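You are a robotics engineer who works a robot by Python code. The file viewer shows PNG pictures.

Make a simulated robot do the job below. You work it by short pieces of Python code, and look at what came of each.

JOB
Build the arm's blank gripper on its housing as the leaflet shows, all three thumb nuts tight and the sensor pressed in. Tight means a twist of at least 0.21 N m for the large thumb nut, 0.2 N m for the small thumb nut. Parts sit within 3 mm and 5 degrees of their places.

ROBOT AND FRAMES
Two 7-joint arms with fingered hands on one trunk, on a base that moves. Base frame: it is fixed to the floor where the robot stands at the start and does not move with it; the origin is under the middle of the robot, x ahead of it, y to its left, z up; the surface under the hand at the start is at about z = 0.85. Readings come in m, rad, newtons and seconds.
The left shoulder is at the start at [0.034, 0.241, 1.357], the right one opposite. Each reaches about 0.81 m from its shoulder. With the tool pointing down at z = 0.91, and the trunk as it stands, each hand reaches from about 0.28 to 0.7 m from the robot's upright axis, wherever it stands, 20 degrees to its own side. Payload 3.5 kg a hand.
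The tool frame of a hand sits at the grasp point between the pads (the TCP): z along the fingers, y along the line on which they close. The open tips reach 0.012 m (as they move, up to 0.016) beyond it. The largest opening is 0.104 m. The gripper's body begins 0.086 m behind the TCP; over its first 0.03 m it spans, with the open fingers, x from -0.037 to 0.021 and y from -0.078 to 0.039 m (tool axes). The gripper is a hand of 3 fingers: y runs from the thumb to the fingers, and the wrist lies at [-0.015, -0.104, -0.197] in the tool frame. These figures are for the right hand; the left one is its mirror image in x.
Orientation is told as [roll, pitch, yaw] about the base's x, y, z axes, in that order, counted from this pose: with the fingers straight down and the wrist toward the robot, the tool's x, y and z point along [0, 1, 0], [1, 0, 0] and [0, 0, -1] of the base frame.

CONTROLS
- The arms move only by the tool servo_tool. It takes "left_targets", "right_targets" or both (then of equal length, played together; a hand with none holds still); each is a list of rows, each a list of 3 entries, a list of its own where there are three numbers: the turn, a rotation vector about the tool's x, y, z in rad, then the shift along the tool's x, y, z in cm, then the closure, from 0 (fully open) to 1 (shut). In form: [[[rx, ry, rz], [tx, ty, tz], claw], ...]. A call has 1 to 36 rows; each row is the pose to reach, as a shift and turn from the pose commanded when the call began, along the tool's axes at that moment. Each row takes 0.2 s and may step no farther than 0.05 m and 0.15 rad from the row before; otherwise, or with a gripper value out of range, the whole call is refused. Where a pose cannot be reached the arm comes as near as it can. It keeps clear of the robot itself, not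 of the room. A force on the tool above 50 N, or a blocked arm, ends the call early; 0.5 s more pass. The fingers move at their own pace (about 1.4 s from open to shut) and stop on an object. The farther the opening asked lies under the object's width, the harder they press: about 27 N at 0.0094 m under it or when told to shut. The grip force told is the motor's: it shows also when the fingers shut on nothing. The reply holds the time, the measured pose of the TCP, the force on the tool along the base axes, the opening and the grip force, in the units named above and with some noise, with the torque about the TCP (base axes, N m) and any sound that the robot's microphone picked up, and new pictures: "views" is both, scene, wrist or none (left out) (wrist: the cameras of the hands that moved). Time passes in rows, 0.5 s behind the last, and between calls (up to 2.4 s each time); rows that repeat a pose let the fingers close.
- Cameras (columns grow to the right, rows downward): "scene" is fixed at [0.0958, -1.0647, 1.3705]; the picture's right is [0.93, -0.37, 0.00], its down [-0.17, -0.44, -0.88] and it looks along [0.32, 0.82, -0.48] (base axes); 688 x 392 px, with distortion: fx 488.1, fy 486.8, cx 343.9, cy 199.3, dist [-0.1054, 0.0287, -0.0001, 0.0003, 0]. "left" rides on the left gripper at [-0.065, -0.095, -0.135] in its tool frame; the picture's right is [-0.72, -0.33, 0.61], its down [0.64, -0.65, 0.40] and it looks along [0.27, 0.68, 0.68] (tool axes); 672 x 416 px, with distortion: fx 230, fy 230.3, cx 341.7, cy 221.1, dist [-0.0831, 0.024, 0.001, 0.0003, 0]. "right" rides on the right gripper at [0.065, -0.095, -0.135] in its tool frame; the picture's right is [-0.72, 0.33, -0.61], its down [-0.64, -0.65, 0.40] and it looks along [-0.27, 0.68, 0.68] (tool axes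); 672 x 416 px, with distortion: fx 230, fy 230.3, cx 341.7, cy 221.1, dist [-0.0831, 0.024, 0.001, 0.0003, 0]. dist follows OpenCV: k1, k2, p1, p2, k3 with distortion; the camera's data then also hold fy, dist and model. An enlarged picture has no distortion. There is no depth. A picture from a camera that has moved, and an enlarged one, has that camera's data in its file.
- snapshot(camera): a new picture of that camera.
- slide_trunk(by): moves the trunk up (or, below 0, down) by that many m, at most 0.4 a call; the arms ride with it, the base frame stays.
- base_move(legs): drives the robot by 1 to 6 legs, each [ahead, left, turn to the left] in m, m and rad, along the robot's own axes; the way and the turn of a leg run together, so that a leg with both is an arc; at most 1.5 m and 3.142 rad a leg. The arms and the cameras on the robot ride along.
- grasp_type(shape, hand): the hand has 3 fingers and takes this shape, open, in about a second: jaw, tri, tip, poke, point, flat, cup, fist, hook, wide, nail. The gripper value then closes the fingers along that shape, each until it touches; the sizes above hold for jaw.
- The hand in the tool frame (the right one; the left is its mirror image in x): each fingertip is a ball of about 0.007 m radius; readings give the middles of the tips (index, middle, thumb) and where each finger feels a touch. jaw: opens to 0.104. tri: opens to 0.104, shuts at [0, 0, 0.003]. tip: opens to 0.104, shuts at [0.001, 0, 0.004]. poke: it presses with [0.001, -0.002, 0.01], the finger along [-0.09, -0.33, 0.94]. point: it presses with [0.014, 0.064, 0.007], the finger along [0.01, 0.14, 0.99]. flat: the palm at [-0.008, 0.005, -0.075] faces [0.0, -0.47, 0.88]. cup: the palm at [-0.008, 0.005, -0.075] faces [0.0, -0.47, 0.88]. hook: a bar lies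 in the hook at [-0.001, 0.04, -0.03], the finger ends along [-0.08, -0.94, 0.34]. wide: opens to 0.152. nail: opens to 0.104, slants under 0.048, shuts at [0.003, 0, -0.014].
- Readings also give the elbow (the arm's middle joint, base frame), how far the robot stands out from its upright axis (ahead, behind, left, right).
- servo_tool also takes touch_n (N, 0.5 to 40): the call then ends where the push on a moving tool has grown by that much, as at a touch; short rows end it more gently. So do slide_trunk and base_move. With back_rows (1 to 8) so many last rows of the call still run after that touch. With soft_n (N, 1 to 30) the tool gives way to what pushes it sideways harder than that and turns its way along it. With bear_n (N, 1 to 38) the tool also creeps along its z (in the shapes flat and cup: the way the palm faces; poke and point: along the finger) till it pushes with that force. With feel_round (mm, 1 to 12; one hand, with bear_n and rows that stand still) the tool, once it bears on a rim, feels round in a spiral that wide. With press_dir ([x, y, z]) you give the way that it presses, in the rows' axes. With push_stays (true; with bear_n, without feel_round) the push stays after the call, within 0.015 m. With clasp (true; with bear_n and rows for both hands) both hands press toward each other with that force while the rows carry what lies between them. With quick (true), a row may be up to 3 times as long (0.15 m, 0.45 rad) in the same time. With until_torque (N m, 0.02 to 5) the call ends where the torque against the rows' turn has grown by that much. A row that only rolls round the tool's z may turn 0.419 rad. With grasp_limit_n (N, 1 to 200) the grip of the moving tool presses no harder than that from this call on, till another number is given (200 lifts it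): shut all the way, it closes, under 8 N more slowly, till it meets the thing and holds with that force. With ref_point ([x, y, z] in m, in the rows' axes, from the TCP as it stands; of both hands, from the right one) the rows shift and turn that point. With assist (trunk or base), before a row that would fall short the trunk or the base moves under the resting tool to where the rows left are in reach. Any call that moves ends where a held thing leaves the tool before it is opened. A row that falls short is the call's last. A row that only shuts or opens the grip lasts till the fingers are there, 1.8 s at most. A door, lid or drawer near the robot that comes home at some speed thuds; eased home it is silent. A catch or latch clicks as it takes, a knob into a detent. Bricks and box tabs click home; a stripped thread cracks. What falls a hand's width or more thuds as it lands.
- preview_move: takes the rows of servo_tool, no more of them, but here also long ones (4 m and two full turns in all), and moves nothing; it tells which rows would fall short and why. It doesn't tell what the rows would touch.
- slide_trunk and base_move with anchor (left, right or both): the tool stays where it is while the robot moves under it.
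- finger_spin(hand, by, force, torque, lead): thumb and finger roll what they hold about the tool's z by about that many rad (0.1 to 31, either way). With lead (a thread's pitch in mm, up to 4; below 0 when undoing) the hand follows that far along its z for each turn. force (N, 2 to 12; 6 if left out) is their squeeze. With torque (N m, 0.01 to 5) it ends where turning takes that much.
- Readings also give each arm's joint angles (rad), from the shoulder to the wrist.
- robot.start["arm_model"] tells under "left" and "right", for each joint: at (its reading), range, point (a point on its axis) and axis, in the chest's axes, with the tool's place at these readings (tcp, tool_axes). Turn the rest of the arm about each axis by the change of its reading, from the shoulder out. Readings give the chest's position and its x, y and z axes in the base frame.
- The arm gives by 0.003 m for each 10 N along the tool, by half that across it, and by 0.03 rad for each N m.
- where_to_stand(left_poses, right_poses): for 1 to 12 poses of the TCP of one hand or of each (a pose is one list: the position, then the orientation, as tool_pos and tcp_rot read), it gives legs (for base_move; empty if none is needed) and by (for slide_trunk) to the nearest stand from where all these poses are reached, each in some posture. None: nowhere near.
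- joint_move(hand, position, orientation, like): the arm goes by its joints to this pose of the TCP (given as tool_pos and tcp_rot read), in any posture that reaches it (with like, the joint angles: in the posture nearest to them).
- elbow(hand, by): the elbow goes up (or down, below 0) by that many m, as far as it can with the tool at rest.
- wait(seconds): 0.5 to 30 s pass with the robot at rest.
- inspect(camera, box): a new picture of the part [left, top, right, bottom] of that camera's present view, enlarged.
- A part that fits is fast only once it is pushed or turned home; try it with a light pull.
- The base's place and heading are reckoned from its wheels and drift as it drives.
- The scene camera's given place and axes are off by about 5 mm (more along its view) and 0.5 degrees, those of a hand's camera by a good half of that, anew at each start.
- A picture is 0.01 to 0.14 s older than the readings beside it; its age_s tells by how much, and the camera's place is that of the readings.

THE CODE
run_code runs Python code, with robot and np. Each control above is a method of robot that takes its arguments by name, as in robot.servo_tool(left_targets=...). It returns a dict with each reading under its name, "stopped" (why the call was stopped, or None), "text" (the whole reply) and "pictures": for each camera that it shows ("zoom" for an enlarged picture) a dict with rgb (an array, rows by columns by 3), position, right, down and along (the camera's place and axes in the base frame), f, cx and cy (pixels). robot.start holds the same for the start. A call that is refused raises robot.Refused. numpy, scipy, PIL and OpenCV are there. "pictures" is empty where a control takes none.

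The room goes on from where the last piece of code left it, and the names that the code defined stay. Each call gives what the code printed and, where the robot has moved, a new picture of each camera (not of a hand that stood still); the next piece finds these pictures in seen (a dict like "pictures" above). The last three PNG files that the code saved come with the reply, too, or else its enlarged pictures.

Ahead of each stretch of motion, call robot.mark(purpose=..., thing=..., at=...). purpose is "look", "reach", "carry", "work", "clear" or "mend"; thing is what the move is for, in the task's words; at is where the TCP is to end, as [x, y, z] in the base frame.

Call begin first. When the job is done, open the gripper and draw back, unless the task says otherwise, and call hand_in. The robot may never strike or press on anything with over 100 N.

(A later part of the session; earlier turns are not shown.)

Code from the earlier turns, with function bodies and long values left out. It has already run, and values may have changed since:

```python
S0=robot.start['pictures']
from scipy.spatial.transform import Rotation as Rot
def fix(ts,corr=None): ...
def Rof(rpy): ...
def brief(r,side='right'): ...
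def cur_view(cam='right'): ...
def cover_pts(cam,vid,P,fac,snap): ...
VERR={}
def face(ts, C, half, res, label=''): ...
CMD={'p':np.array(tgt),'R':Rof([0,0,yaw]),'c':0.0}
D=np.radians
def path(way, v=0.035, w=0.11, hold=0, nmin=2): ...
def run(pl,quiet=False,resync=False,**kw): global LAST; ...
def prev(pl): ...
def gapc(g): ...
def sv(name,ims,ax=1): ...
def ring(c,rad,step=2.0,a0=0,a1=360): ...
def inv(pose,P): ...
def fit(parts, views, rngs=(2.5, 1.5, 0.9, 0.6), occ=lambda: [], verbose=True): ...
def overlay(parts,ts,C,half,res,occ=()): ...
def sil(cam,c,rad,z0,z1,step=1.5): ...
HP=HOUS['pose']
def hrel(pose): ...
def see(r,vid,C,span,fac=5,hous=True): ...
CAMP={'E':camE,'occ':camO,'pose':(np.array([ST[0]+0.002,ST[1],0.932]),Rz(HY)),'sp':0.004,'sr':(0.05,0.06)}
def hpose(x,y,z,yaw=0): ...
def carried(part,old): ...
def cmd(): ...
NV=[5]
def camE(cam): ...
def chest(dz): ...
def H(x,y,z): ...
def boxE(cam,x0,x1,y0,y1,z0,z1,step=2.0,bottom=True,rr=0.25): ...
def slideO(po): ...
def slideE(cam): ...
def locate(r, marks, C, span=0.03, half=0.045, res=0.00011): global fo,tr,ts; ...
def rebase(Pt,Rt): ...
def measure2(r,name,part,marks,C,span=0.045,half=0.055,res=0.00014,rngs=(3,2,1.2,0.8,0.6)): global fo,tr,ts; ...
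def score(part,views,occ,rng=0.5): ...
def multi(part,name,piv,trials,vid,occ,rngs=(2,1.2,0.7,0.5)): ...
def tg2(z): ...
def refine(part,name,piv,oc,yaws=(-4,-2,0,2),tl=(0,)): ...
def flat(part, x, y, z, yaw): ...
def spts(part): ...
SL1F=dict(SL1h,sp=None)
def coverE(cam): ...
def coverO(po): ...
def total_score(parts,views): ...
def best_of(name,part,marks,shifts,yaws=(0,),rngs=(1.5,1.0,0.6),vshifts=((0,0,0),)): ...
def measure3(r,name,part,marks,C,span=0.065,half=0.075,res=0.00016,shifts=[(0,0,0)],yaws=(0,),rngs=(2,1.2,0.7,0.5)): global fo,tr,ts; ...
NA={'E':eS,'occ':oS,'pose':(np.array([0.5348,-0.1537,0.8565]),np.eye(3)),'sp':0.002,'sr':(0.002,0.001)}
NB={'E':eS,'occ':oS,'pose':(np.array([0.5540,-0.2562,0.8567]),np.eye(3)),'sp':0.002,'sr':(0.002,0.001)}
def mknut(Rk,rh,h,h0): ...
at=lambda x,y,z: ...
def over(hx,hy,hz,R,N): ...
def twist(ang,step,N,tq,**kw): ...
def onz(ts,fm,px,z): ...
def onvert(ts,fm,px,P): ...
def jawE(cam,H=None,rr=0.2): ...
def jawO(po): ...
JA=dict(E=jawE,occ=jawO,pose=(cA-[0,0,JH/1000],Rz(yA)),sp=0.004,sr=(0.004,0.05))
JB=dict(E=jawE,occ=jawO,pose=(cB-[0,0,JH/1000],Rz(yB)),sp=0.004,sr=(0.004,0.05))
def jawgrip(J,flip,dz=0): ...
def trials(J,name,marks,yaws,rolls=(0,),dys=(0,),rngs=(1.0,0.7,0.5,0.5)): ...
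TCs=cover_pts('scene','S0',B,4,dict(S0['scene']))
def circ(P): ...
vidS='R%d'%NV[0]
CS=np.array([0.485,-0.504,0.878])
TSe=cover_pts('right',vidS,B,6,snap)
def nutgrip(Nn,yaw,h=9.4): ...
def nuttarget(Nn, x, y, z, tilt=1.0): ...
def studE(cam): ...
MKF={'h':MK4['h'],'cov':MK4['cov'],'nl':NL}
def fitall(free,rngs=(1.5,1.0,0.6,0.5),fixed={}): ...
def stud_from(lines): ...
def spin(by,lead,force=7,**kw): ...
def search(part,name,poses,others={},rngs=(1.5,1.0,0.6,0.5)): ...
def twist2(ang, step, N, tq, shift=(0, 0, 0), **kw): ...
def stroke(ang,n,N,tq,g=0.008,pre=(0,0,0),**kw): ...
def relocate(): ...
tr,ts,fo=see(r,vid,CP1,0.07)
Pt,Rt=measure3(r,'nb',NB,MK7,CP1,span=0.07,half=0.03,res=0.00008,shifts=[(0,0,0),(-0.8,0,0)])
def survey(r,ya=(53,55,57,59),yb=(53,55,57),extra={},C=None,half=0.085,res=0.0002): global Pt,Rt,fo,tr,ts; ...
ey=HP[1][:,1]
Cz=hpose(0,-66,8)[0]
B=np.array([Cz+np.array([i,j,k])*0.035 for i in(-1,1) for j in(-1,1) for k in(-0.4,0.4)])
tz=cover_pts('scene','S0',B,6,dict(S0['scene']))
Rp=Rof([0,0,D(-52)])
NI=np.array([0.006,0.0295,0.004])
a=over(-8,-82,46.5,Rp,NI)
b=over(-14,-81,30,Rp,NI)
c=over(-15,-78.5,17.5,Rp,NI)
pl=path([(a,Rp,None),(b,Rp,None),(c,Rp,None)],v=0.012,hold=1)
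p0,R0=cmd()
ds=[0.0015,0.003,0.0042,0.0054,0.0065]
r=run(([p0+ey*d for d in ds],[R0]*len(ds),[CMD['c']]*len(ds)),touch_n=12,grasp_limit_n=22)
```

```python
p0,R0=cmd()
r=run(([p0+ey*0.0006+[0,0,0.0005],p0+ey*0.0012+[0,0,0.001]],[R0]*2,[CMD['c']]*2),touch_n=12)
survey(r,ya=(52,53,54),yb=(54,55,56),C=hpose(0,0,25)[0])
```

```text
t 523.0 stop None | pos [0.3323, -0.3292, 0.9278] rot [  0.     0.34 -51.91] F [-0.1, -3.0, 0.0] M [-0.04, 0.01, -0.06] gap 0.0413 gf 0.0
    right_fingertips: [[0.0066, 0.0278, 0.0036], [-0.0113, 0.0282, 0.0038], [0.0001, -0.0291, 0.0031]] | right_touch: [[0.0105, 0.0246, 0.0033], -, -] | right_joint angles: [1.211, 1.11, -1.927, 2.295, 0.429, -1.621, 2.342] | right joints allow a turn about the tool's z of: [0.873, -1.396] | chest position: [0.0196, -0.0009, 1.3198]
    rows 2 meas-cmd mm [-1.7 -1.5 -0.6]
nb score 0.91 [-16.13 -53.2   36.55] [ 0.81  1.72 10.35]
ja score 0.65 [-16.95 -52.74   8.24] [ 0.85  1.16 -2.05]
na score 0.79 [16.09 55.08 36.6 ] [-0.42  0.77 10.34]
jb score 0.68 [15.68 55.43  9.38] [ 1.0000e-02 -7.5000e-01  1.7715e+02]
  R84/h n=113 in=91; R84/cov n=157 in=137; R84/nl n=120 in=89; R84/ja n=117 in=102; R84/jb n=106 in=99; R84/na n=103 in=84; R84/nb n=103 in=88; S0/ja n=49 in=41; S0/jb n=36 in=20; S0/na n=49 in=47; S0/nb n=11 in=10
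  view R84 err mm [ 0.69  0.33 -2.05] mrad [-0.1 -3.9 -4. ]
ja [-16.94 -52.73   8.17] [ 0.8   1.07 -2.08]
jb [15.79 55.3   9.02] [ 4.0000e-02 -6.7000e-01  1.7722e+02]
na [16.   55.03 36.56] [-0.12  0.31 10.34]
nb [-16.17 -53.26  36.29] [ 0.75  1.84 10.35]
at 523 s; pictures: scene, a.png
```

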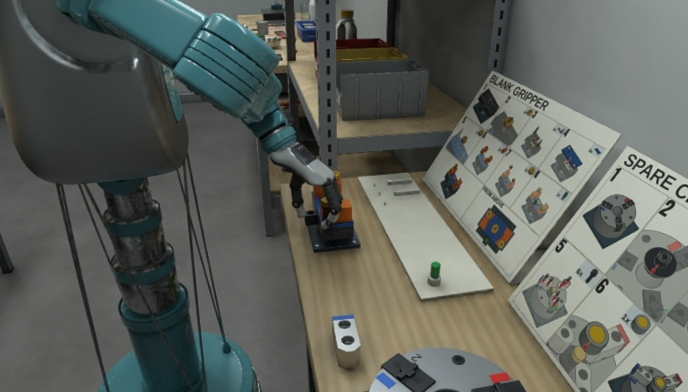

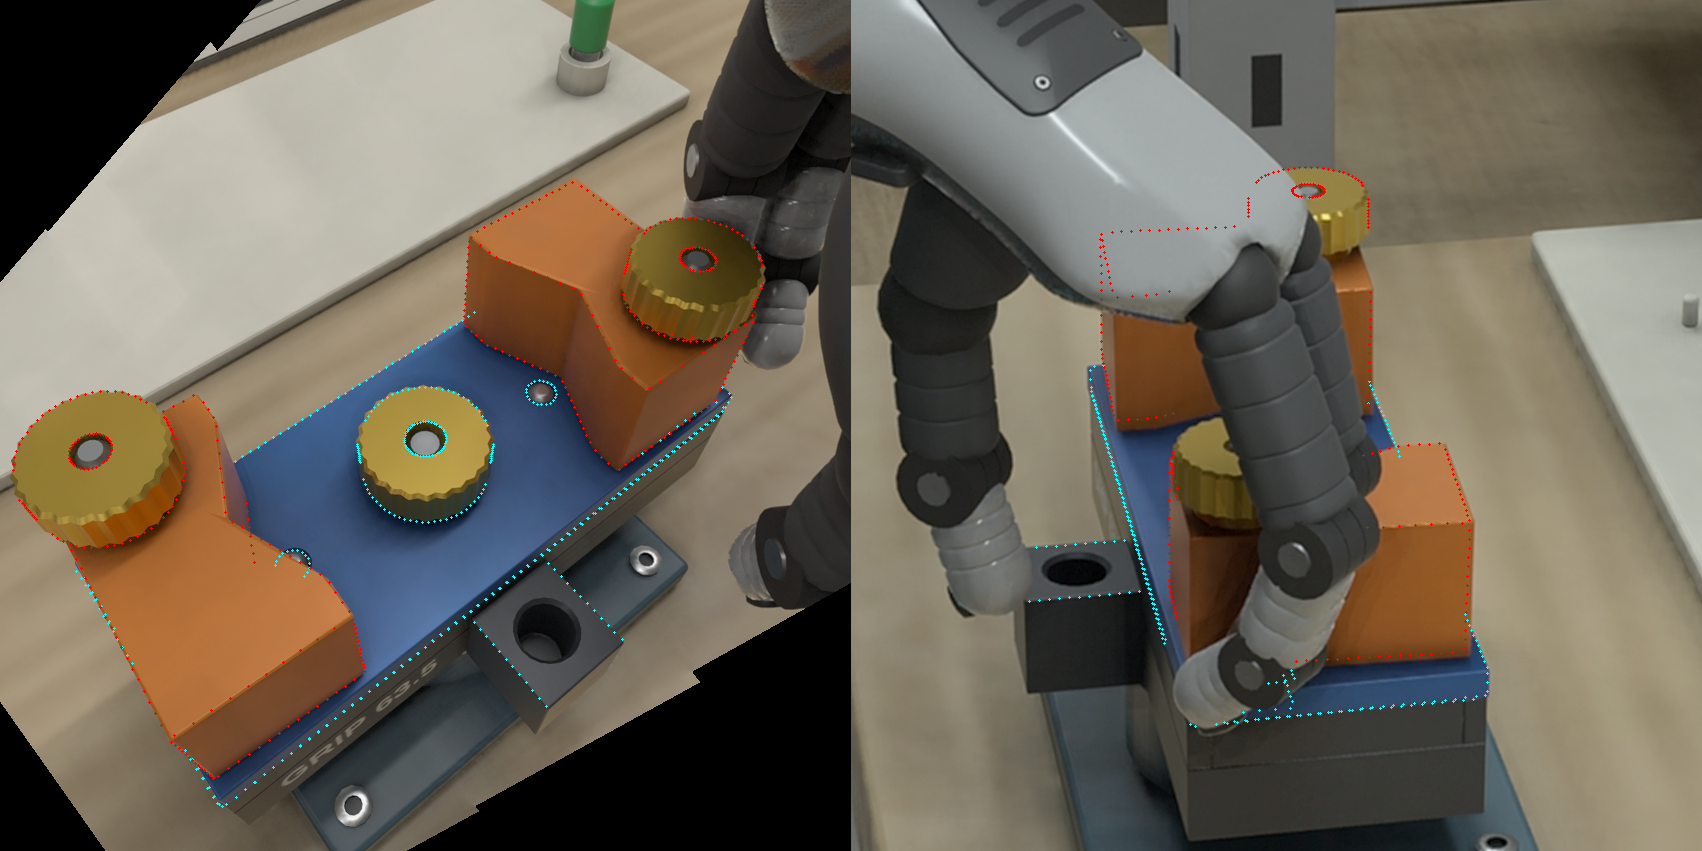

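```python
_,h1=face(TSe,CS,0.03,0.00008); _,h2=face(TCs,CS,0.03,0.00008)
def ray(ts_,fm,px):
    pos=fix(ts_[:1])[0]['position']; d=fm(px)-pos; return pos,d/np.linalg.norm(d)
def cross(rs):
    A=sum(np.eye(3)-np.outer(d,d) for p,d in rs); b=sum((np.eye(3)-np.outer(d,d))@p for p,d in rs); X=np.linalg.solve(A,b)
    return X,[round(np.linalg.norm(np.cross(X-p,d))*1000,2) for p,d in rs]
top,e=cross([ray(TSe,h1,(388,232)),ray(TCs,h2,(1122-751,181))]); print('top',top.round(4),e)
def onaxis(ts_,fm,px,c,rad):
    # height of a rim point nearest to the camera
    p,d=ray(ts_,fm,px); u=(p-c)[:2]/np.linalg.norm((p-c)[:2]); q=c[:2]+u*rad; s=((q-p[:2])@d[:2])/(d[:2]@d[:2]); return round((p+d*s)[2],4)
def width(ts_,fm,a,b,c):
    p,d1=ray(ts_,fm,a); _,d2=ray(ts_,fm,b); return round(np.linalg.norm(d1-d2)*np.linalg.norm(c-p)*1000,2)
print('body',width(TSe,h1,(287,300),(491,300),top-[0,0,0.007]),width(TCs,h2,(1023-751,300),(1219-751,300),top-[0,0,0.012]))
print('stem',width(TSe,h1,(316,470),(462,470),top-[0,0,0.027]),width(TCs,h2,(1045-751,455),(1199-751,455),top-[0,0,0.027]))
print('holder',width(TSe,h1,(257,460),(521,460),top-[0,0,0.028]),width(TCs,h2,(985-751,460),(1258-751,460),top-[0,0,0.028]))
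for nm,pa_,pb_,rad in(('shoulder',(388,328),(1122,262),0.008),('green bottom',(388,484),(1122,459),0.008),('holder top',(388,551),(1122,530),0.0108),('holder foot',(388,643),(1122,660),0.0108)):
    print(nm,onaxis(TSe,h1,pa_,top,rad),onaxis(TCs,h2,(pb_[0]-751,pb_[1]),top,rad))
Cs=hpose(-40.8,0,-4.4)[0]
sv('a.png',[face(tr,Cs,0.02,0.00005)[0],face(ts,Cs,0.02,0.00005)[0]])
```

```text
top [ 0.4834 -0.5052  0.8976] [np.float64(0.61), np.float64(0.61)]
body 15.49 15.57
stem 11.92 12.36
holder 21.62 21.93
shoulder 0.8951 0.8961
green bottom 0.8764 0.8769
holder top 0.8713 0.872
holder foot 0.8584 0.859
at 523 s; pictures: a.png
```

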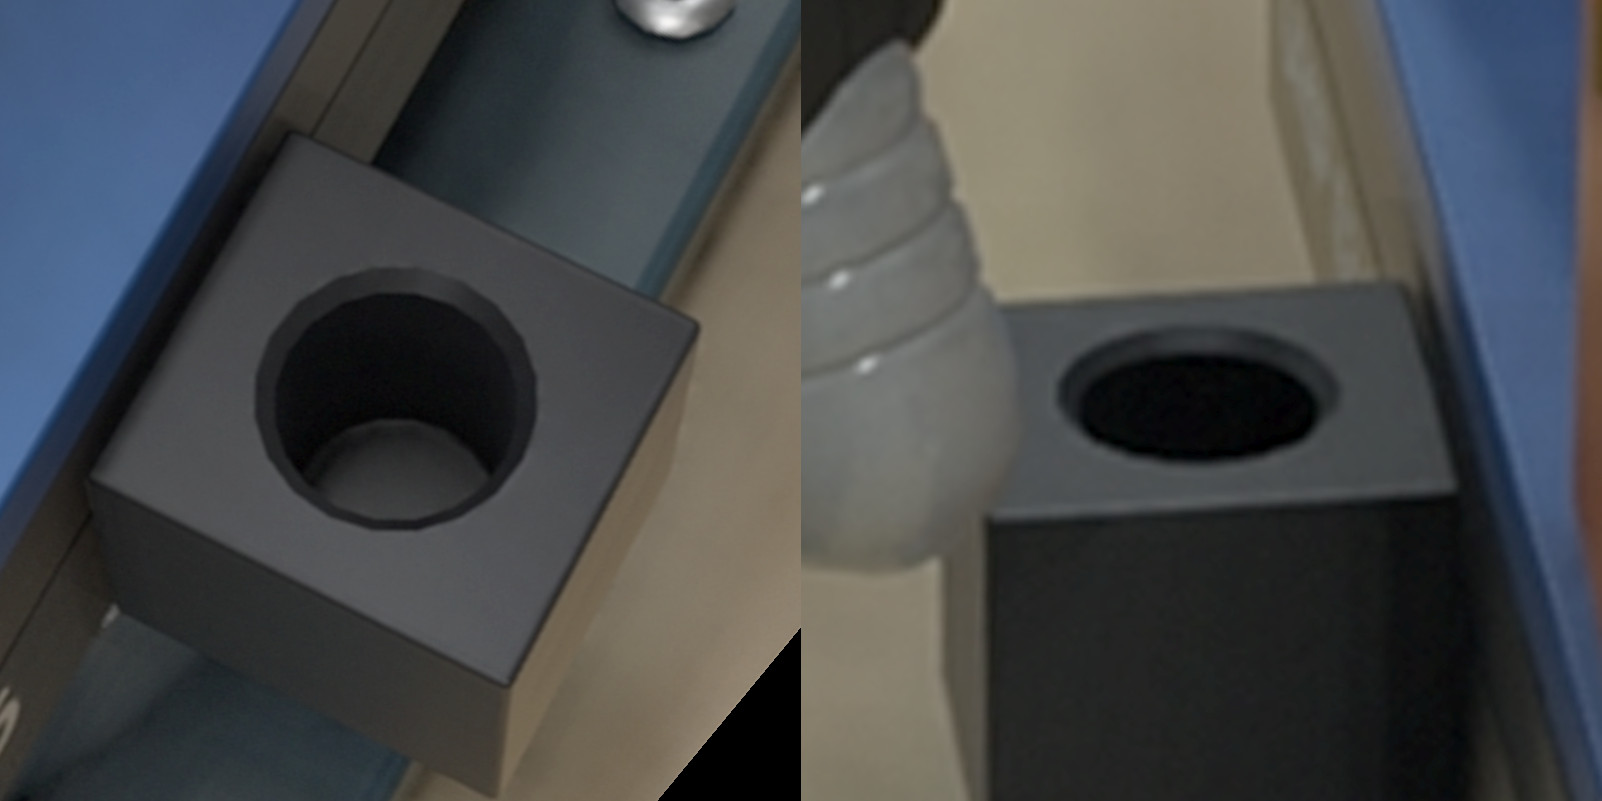

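```python
SB,ST_=18.3,39.4
def sensE(cam,stem=True):
    az=np.degrees(np.arctan2(cam[1],cam[0]))
    E=[sil(cam,np.zeros(2),7.72,SB+0.3,ST_-2.5,0.8),ring((0,0,SB+0.1),7.6,0.8,az-75,az+75),ring((0,0,ST_-0.15),6.1,0.8,az+140,az+220),sil(cam,np.zeros(2),6.0,1.5,SB-2,0.8)]
    if stem: E.append(ring((0,0,0.9),5.8,0.8,az-60,az+60))
    return np.vstack(E)
def sensO(po): return [('c',po,(-7.3,-7.3,SB+0.3),(7.3,7.3,ST_-1.5)),('c',po,(-5.6,-5.6,0.5),(5.6,5.6,SB))]
def holdE(cam):
    az=np.degrees(np.arctan2(cam[1],cam[0]))
    return np.vstack([sil(cam,np.zeros(2),10.85,0.3,12.6,0.8),ring((0,0,0.1),10.8,1,az-75,az+75),ring((0,0,12.9),10.75,1,az-130,az+130),ring((0,0,12.9),7.4,1,az-70,az+70)])
SE=dict(E=sensE,occ=sensO,pose=(np.array([0.4848,-0.5035,0.8562]),np.eye(3)),sp=0.003,sr=(0.01,0.001))
HO=dict(E=holdE,occ=lambda po:[('c',po,(-10.4,-10.4,0.3),(10.4,10.4,12.4))],pose=(np.array([0.4848,-0.5035,0.8562]),np.eye(3)),sp=0.003,sr=(0.003,0.001))
vidN='R%d'%NV[0]; snap=cur_view('right')[0]
B=np.array([CS+np.array([i,j,k])*0.025 for i in(-1,1) for j in(-1,1) for k in(-1,1)])
TSn=cover_pts('right',vidN,B,6,snap); TSs=cover_pts('scene','S0',B,6,dict(S0['scene']))
fit({'se':SE,'ho':HO},{vidS:(TSe,True),'S0':(TSs,False),vidN:(TSn,False)},rngs=(2.5,1.5,1.0,0.6))
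print(SE['pose'][0].round(4),HO['pose'][0].round(4),np.degrees(Rot.from_matrix(SE['pose'][1]).as_euler('xyz')).round(2))
sv('a.png',[overlay({'se':SE,'ho':HO},t,CS,0.026,0.0001) for t in (TSe,TSs,TSn)])
```

```text
R51/se n=80 in=68; R51/ho n=117 in=90; S0/se n=74 in=57; S0/ho n=117 in=87; R84/se n=83 in=73; R84/ho n=120 in=78
  view R51 err mm [ 3.56 -0.21 -2.3 ] mrad [-0.2 -1.2 -0.1]
[ 0.4845 -0.5043  0.8568] [ 0.4845 -0.5042  0.8574] [-0.11 -0.2   0.  ]
at 523 s; pictures: a.png
```

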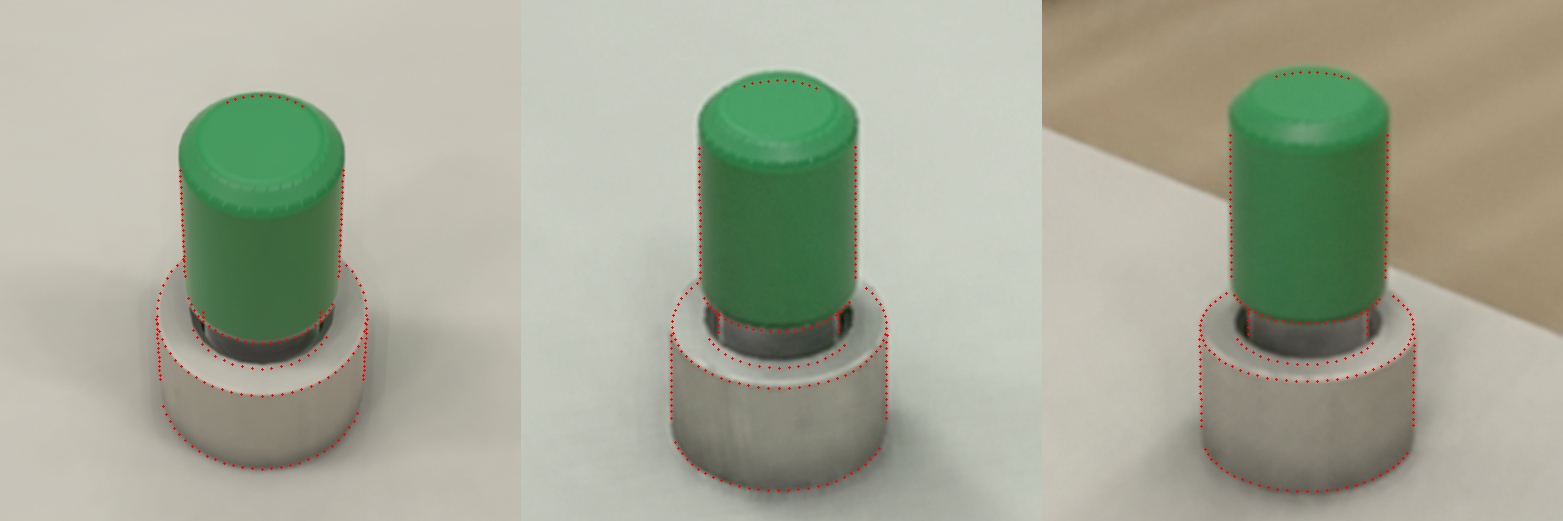

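```python
ST_=40.0
def holdE(cam):
    az=np.degrees(np.arctan2(cam[1],cam[0]))
    return np.vstack([sil(cam,np.zeros(2),10.85,0.3,12.6,0.8),ring((0,0,0.1),10.8,1,az-75,az+75),ring((0,0,12.9),10.75,1,az-130,az+130)])
HO['E']=holdE; SE['pose']=(np.array([0.4845,-0.5043,0.8569]),np.eye(3))
RS=Rof([0,0,D(-18)]); NS=np.array([0.0003,0.0012,0.0038]); gS=SE['pose'][0]+[0,0,0.034]-RS@NS
rebase(Pt,Rt); p0,R0=cmd()
robot.mark(purpose='reach',thing='sensor',at=[float(x) for x in gS])
pl=path([(p0-ey*0.01+[0,0,0.003],None,None),(np.array([0.342,-0.39,0.958]),D(-45),gapc(0.06)),(gS+[-0.04,0.025,0.06],D(-23),gapc(0.09)),(gS+[0,0,0.032],RS,0)],v=0.03,w=0.12); prev(pl)
r=run(pl)
r=robot.grasp_type(shape='tip',hand='right'); brief(r); CMD['c']=0
Pt,Rt=locate(r,{'se':SE,'ho':HO},CS,span=0.035,half=0.04,res=0.00011)
```

```text
preview: every row is in reach | right fingertips at the last pose, as now bent (base frame): [[0.513, -0.505, 0.924], [0.508, -0.521, 0.924], [0.457, -0.494, 0.925]]
t 525.8 stop None | pos [0.4856, -0.4998, 0.9271] rot [ -0.11   0.11 -17.36] F [-0.3, -0.5, -0.4] M [0.02, -0.02, -0.05] gap 0.0979 gf 0.1
    right_fingertips: [[0.0059, 0.0565, 0.0026], [-0.0105, 0.0594, 0.004], [-0.0004, -0.06, 0.0022]] | right_joint angles: [1.44, 1.258, -1.993, 1.51, 0.822, -0.522, 1.131] | right joints allow a turn about the tool's z of: [2.094, -0.175] | chest position: [0.0204, -0.0001, 1.3174]
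    rows 12 meas-cmd mm [2.3 4.4 0.4]
t 526.8 stop None | pos [0.486, -0.4996, 0.9271] rot [ -0.11   0.   -17.53] F [0.3, 1.1, -0.2] M [-0.02, 0.01, -0.03] gap 0.0951 gf 0.0
  R85/se n=78 in=56; R85/ho n=100 in=83
  view R85 err mm [ 0.08 -0.42 -1.31] mrad [ 0.8 -2.  -0. ]
tool true [ 0.4855 -0.5025  0.9261] [  0.    -0.09 -17.48] true-cmd [ 2.2   1.71 -0.57]
at 528 s; pictures: scene, right, a.png
```

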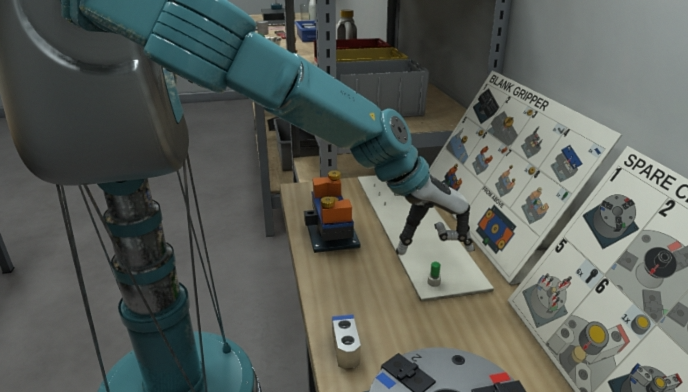

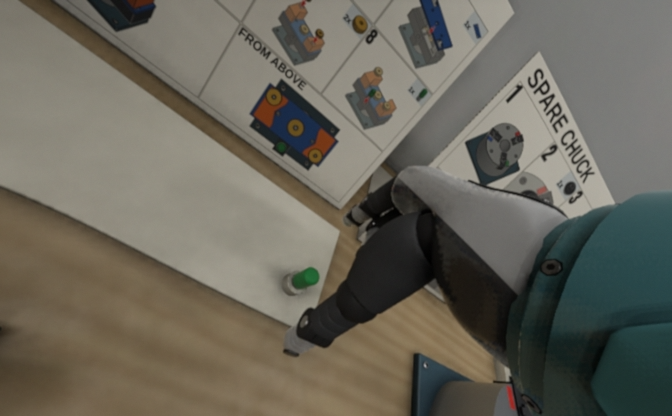

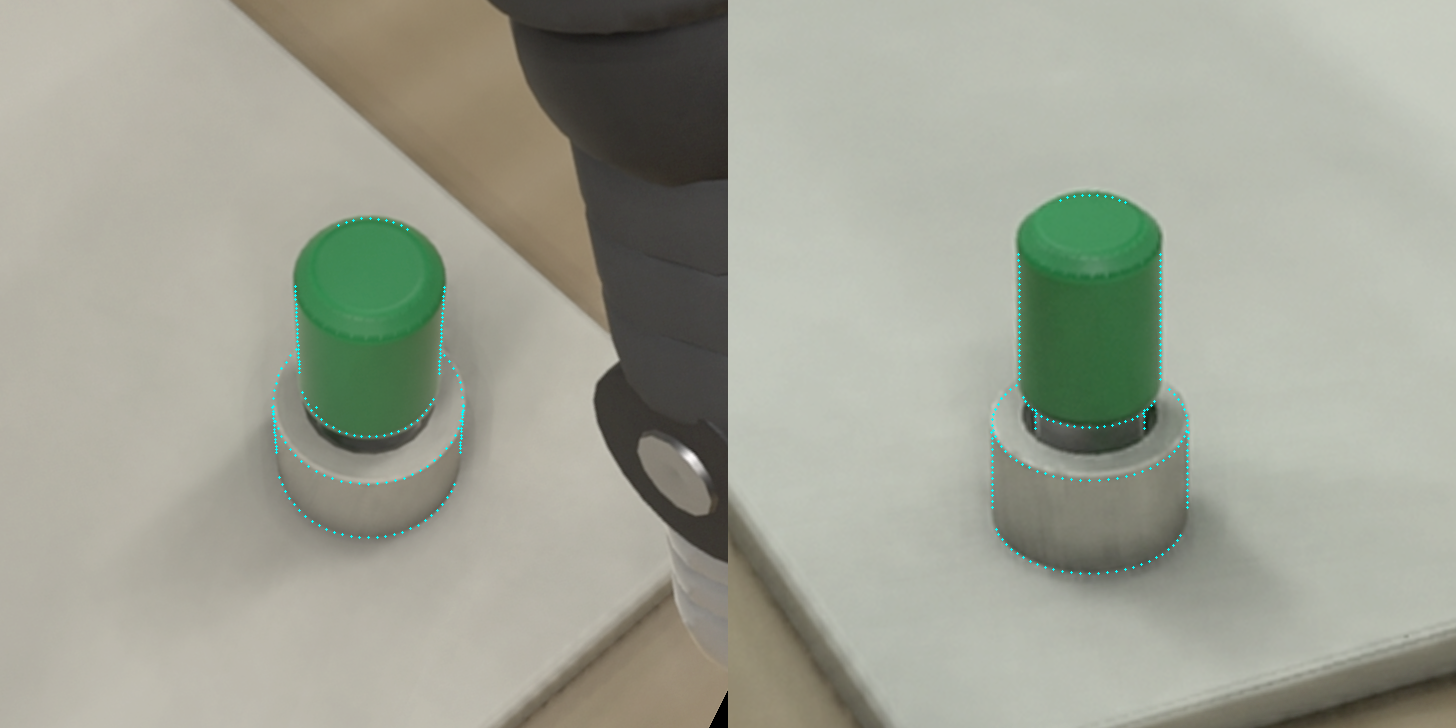

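```python
rebase(Pt,Rt)
pl=path([(gS+[0,0,0.015],RS,gapc(0.042)),(gS,RS,gapc(0.03))],v=0.012,hold=1)
r=run(pl,grasp_limit_n=7)
Pt,Rt=locate(r,{'se':SE,'ho':HO},CS,span=0.035,half=0.035,res=0.0001)
print('grip point in tool',(Rt.T@(SE['pose'][0]+[0,0,0.034]-Pt)*1000).round(2))
```

```text
t 531.9 stop None | pos [0.484, -0.5032, 0.8965] rot [ -0.11   0.52 -17.99] F [-0.4, -0.2, 0.0] M [-0.01, 0.04, -0.02] gap 0.0316 gf 1.8
    right_fingertips: [[-0.0004, 0.0221, 0.0037], [-0.0076, -0.0044, -0.0478], [0.0002, -0.0244, 0.0028]] | right_joint angles: [1.344, 1.204, -1.979, 1.429, 0.757, -0.463, 1.215] | right joints allow a turn about the tool's z of: [1.92, -0.175] | chest position: [0.0206, -0.0001, 1.3174]
    rows 8 meas-cmd mm [0.7 1.  1.8]
  R86/se n=80 in=65; R86/ho n=78 in=62
  view R86 err mm [ 0.9  -0.37 -2.02] mrad [ 0.7 -1.2  0.1]
tool true [ 0.4827 -0.5043  0.8942] [  0.04   0.51 -17.97] true-cmd [-0.58 -0.05 -0.49]
grip point in tool [0.52 1.76 3.29]
at 532 s; pictures: scene, right, a.png
```

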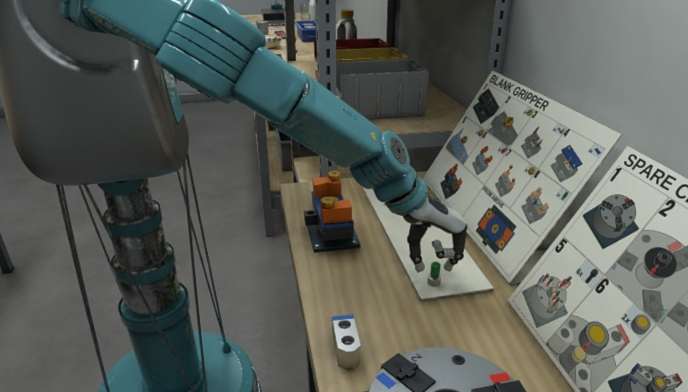

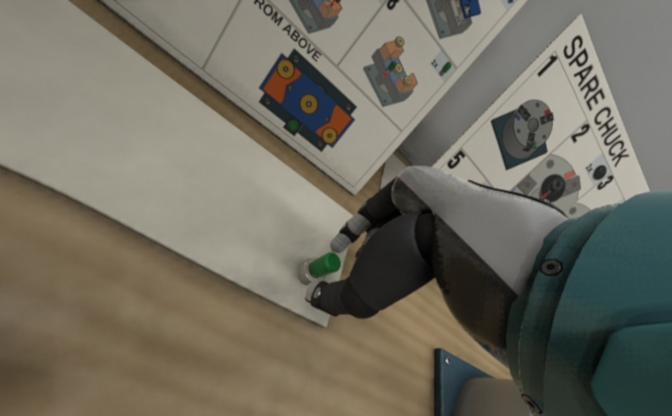

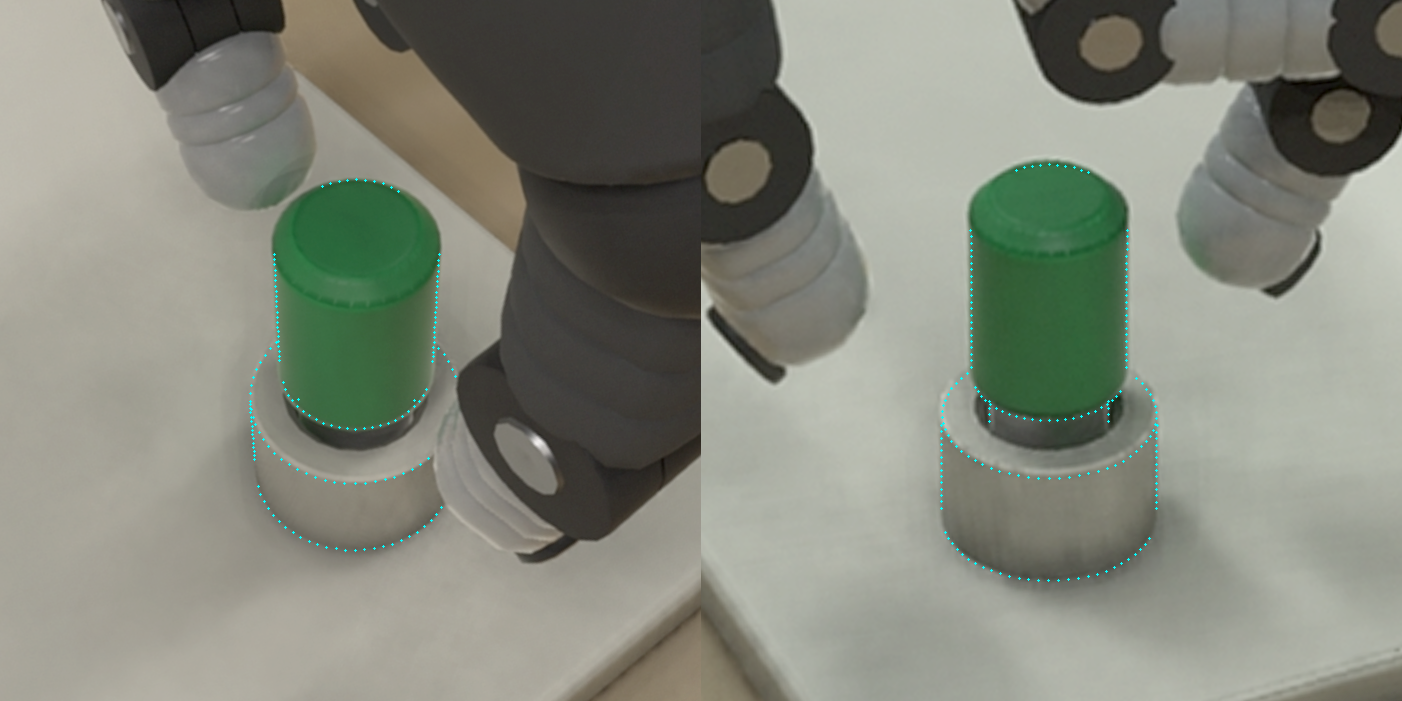

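```python
rebase(Pt,Rt); p1=Pt+Rt@np.array([0,0.001,0])
r=run(([p1,p1],[RS,RS],[gapc(0.024),1]),grasp_limit_n=7)
SE['sr']=(0.06,0.001); SE['sp']=0.003
Pt,Rt=measure3(r,'se',SE,{'ho':HO},CS,span=0.035,half=0.035,res=0.0001)
```

```text
t 533.6 stop None | pos [0.4845, -0.5033, 0.8967] rot [ -0.06   0.   -18.05] F [0.3, 0.6, 0.2] M [0.0, 0.0, 0.01] gap 0.0113 gf 7.1
    right_fingertips: [[0.0009, 0.0111, 0.0041], [-0.009, -0.0032, -0.0506], [0.0003, -0.0155, 0.0025]] | right_touch: [[0.0014, 0.0061, 0.0039], -, [-0.0003, -0.0097, 0.0016]] | right_joint angles: [1.335, 1.206, -1.97, 1.435, 0.73, -0.463, 1.237] | right joints allow a turn about the tool's z of: [1.92, -0.175] | chest position: [0.0207, -0.0001, 1.3174]
    rows 2 meas-cmd mm [0.9 1.3 2.5]
score 0.805 se [ 139.6  -198.72  -49.66] [-0.48 -3.79 10.35] in tool [ 1.63  0.65 36.22] true-cmd [-0.16  0.02 -0.18]
at 534 s; pictures: scene, right, a.png
```

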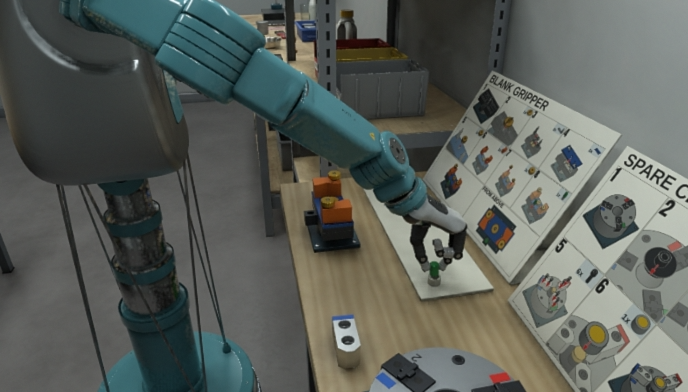

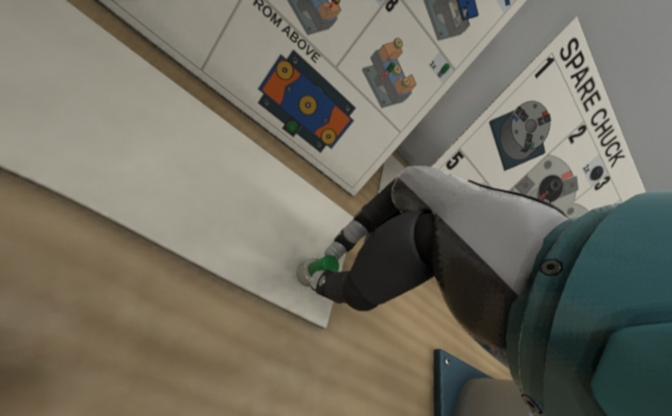

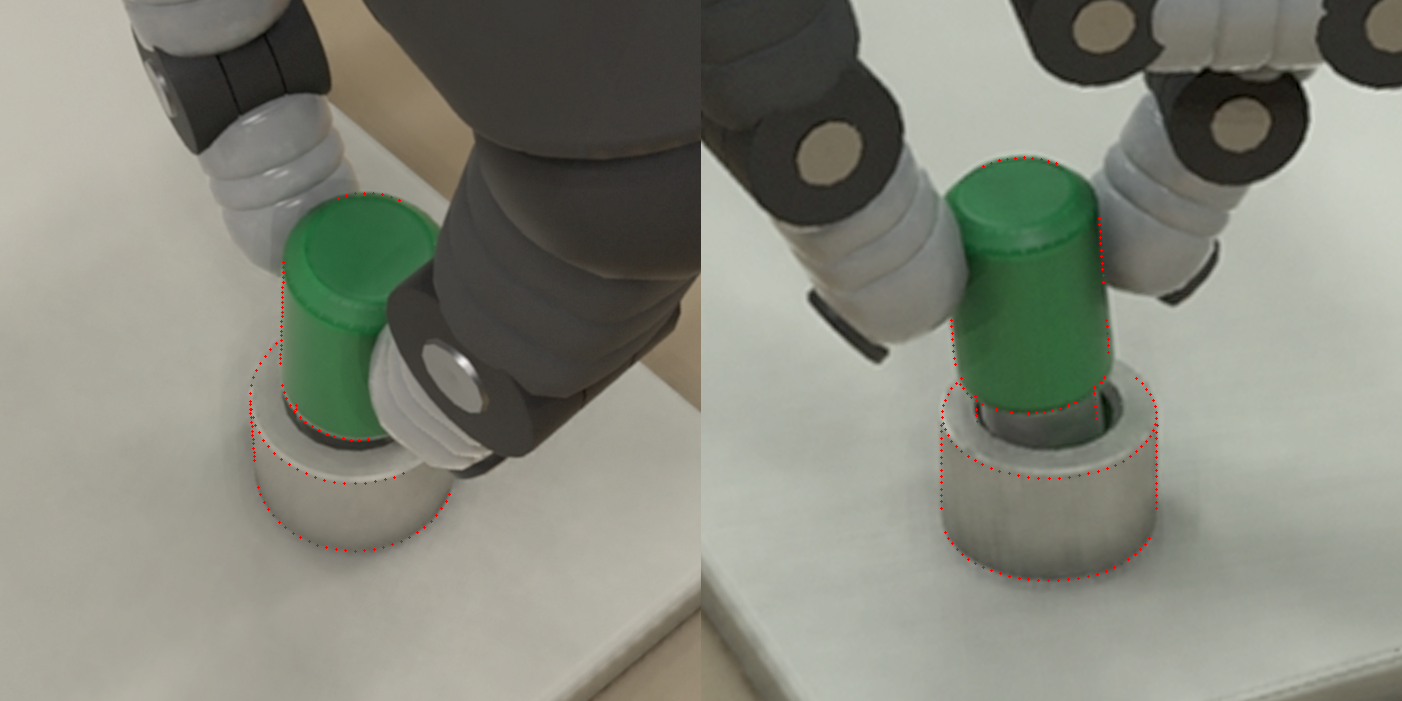

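```python
rebase(Pt,Rt); old=cmd(); rel=(Rt.T@(SE['pose'][0]-Pt),Rt.T@SE['pose'][1])
tp,tR=nuttarget(SE,-40.8,0,3,0.7)
robot.mark(purpose='carry',thing='sensor',at=[float(x) for x in tp-[0,0,0.015]])
p0=CMD['p'].copy(); pre=[p0+[0.0003*i,0,z] for i,z in enumerate((0.002,0.006,0.012,0.02))]
sv_=CMD['p'].copy(); CMD['p']=pre[-1]
pl=path([(p0+[-0.025,0.04,0.085],None,1),(tp+[0.055,-0.095,0.066],tR,1),(tp+[0.008,-0.016,0.062],tR,1),(tp+[0,0,0.03],tR,1),(tp,tR,1)],v=0.033,hold=1); CMD['p']=sv_
pl=(pre+pl[0],[CMD['R']]*4+pl[1],[1]*4+pl[2])
for p,R in zip(pl[0],pl[1]): print((inv(HP,p+R@rel[0])*1000).round(0),end=' ')
prev(pl)
```

```text
[ 140. -199.  -48.] [ 140. -199.  -44.] [ 140. -199.  -38.] [ 141. -199.  -30.] [ 138. -196.  -22.] [ 130. -188.   -1.] [ 118. -175.   23.] [ 104. -160.   39.] [  86. -141.   51.] [  65. -120.   61.] [ 43. -98.  67.] [ 23. -75.  69.] [  1. -51.  68.] [-19. -28.  67.] [-33. -11.  62.] [-41.  -0.  33.] [-41.  -0.  11.] [-41.   0.   3.] [-41.   0.   3.] preview: every row is in reach | right fingertips at the last pose, as now bent (base frame): [[0.354, -0.279, 0.943], [0.339, -0.284, 0.999], [0.329, -0.271, 0.945]]
at 534 s; pictures: scene
```

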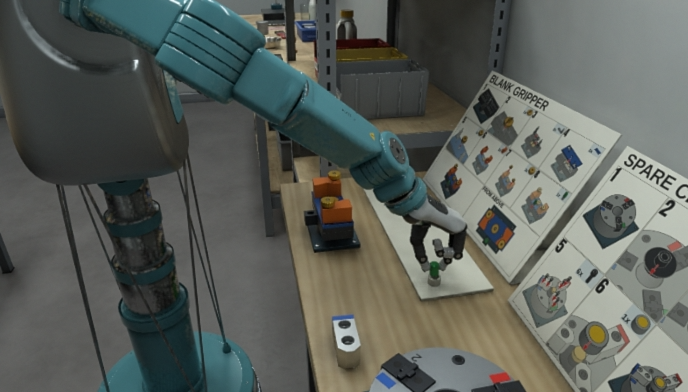

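```python
r=run(pl); SE['pose']=carried(SE['pose'],old)
CK=hpose(-40.8,0,12)[0]
MK8=dict(MKF,ja=JA,jb=JB,na=NA,nb=NB)
NV[0]+=1; vid='R%d'%NV[0]; tr,ts,fo=see(r,vid,hpose(-15,0,20)[0],0.07); VERR[vid]=np.array([0,0,-0.002,0,-0.0006,-0.0004])
Pt,Rt=relocate(); SE['pose']=(Pt+Rt@rel[0],Rt@rel[1])
def tilts(part,piv,angs):
    p,R=part['pose']; c=p+R@np.array(piv); out=[]
    for a in angs:
        dR=Rot.from_rotvec(D(np.array(a,float))).as_matrix(); out.append((c+dR@(p-c),dR@R))
    return out
search(SE,'se',tilts(SE,(0,0,0.033),[(0,0,0),(0,2,0),(0,4,0),(0,-2,0),(3,0,0),(-3,0,0),(3,3,0),(-3,3,0)]),{'ja':JA,'nb':NB},rngs=(2,1.2,0.7,0.5))
(Pt,Rt),parts=fitall(dict(se=SE),fixed=dict(ja=JA,jb=JB,na=NA,nb=NB),rngs=(0.8,0.5))
print('in tool',(Rt.T@(SE['pose'][0]-Pt)*1000).round(2))
sv('a.png',[overlay(parts,t,CK+[0,0,0.005],0.035,0.00009,fo) for t in (tr,ts)])
```

```text
t 537.6 stop None | pos [0.3433, -0.2756, 0.9479] rot [ -0.63   2.35 -18.16] F [-0.2, 0.5, -0.8] M [0.02, 0.01, 0.0] gap 0.0096 gf 6.8
    right_fingertips: [[0.0009, 0.0111, 0.0041], [-0.0087, -0.0027, -0.0584], [0.0003, -0.0155, 0.0025]] | right_touch: [[0.0016, 0.0061, 0.0055], -, [-0.0001, -0.0105, 0.0027]] | right_joint angles: [1.346, 1.147, -2.009, 2.395, 0.339, -1.361, 1.878] | right joints allow a turn about the tool's z of: [1.396, -1.047] | chest position: [0.02, -0.0009, 1.3161]
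    rows 19 meas-cmd mm [0.  1.2 2. ]
se score 0.84 [-41.59   0.28   2.15] [-0.86  1.04 10.11]
  R88/h n=79 in=76; R88/cov n=97 in=89; R88/nl n=94 in=80; R88/ja n=6 in=6; R88/jb n=100 in=47; R88/na n=100 in=81; R88/se n=68 in=61; S0/se n=106 in=84
  view R88 err mm [ 1.23  0.28 -1.41] mrad [-1.5 -3.2 -4.2]
se [-41.59   0.3    2.09] [-0.97  1.04 10.11]
in tool [ 0.44  0.29 38.41]
at 538 s; pictures: scene, right, a.png
```

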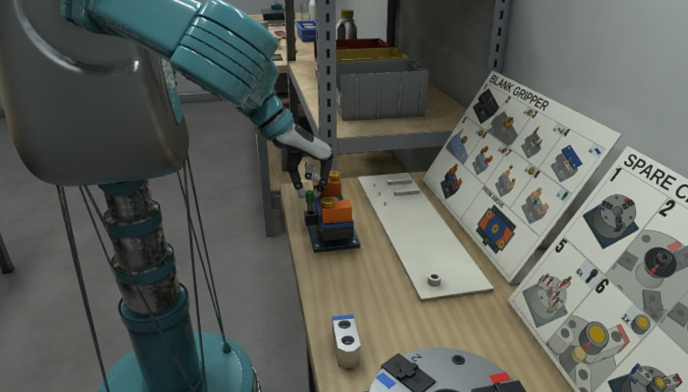

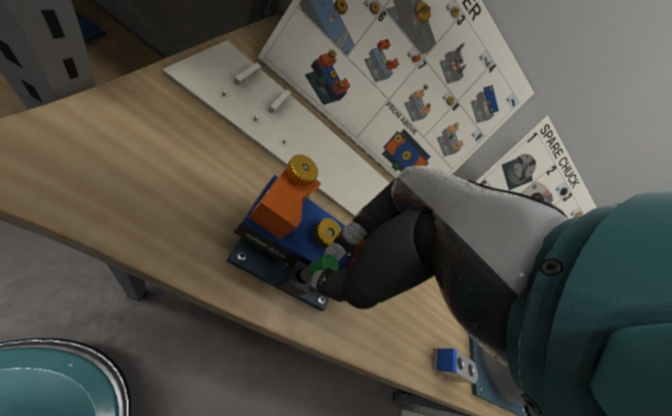

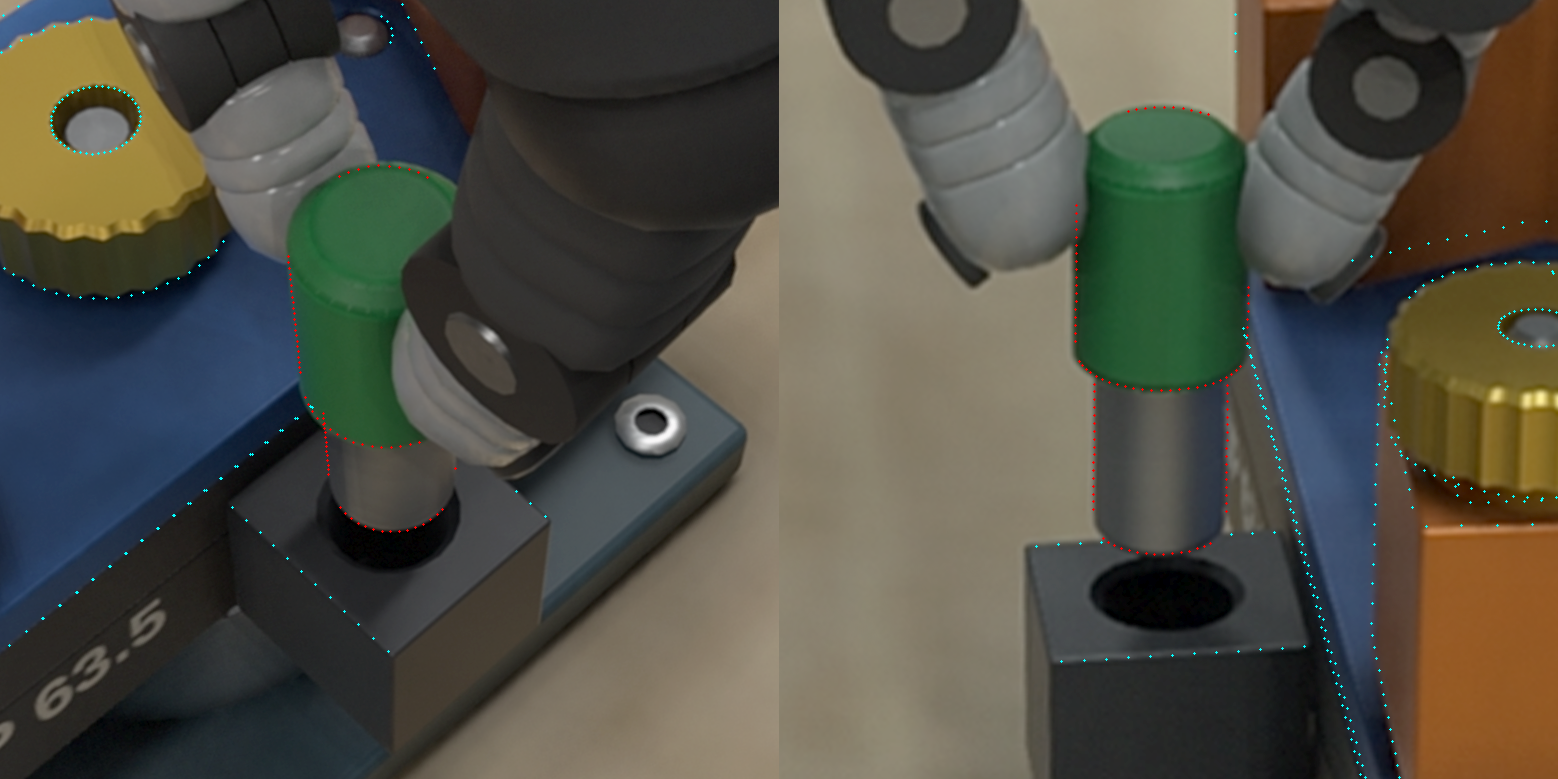

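```python
rebase(Pt,Rt); old=cmd()
P=[nuttarget(SE,-40.75,0.05,z,0.8) for z in (0.5,-1.5,-3,-4,-5,-6,-7.5,-9,-10.5,-12,-13.5,-15,-16.5)]
r=run(([p for p,_ in P],[R for _,R in P],[1]*len(P)),touch_n=3); SE['pose']=carried(SE['pose'],old)
NV[0]+=1; vid='R%d'%NV[0]; tr,ts,fo=see(r,vid,hpose(-15,0,15)[0],0.07); VERR[vid]=np.array([0,0,-0.002,0,-0.0006,-0.0004])
Pt,Rt=relocate()
def sensE2(cam): 
    E=sensE(cam,False); return E[E[:,2]>(SB-4)/1000]
SE['E']=sensE2
search(SE,'se',[(SE['pose'][0]+[0,0,d],SE['pose'][1]) for d in(0,-0.0015,0.0015,0.003)],{'ja':JA,'nb':NB},rngs=(2,1.2,0.7,0.5))
print('in tool',(Rt.T@(SE['pose'][0]-Pt)*1000).round(2))
sv('a.png',[overlay(dict(MKF,se=SE),t,CK,0.035,0.00009,fo) for t in (tr,ts)])
```

```text
t 539.9 stop stopped in row 9 (right hand): the force on the tool changed by as much as was asked; the commanded pose now lies on the row's line, as far along as the tool got | pos [0.3439, -0.2772, 0.9388] rot [  0.34   1.89 -18.05] F [0.3, -0.4, 0.0] M [0.02, 0.01, 0.01] gap 0.0097 gf 7.1
    right_fingertips: [[0.0009, 0.0111, 0.0041], [-0.0087, -0.0027, -0.0584], [0.0003, -0.0155, 0.0025]] | right_touch: [[0.0008, 0.0062, 0.0049], -, [0.0006, -0.01, 0.0027]] | right_joint angles: [1.314, 1.155, -2.014, 2.377, 0.288, -1.328, 1.895] | right joints allow a turn about the tool's z of: [1.396, -1.047] | chest position: [0.0199, -0.001, 1.316] | stopped in row 9 (right hand): the force on the tool changed by as much as was asked; the commanded pose now lies on the row's line, as far along as the tool got
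    rows 13 meas-cmd mm [ 0.6 -1.  10.2]
se score 0.85 [-41.85   0.98  -6.87] [ 3.76  2.49 10.48]
in tool [ 2.02 -1.36 38.47]
at 540 s; pictures: scene, right, a.png
```

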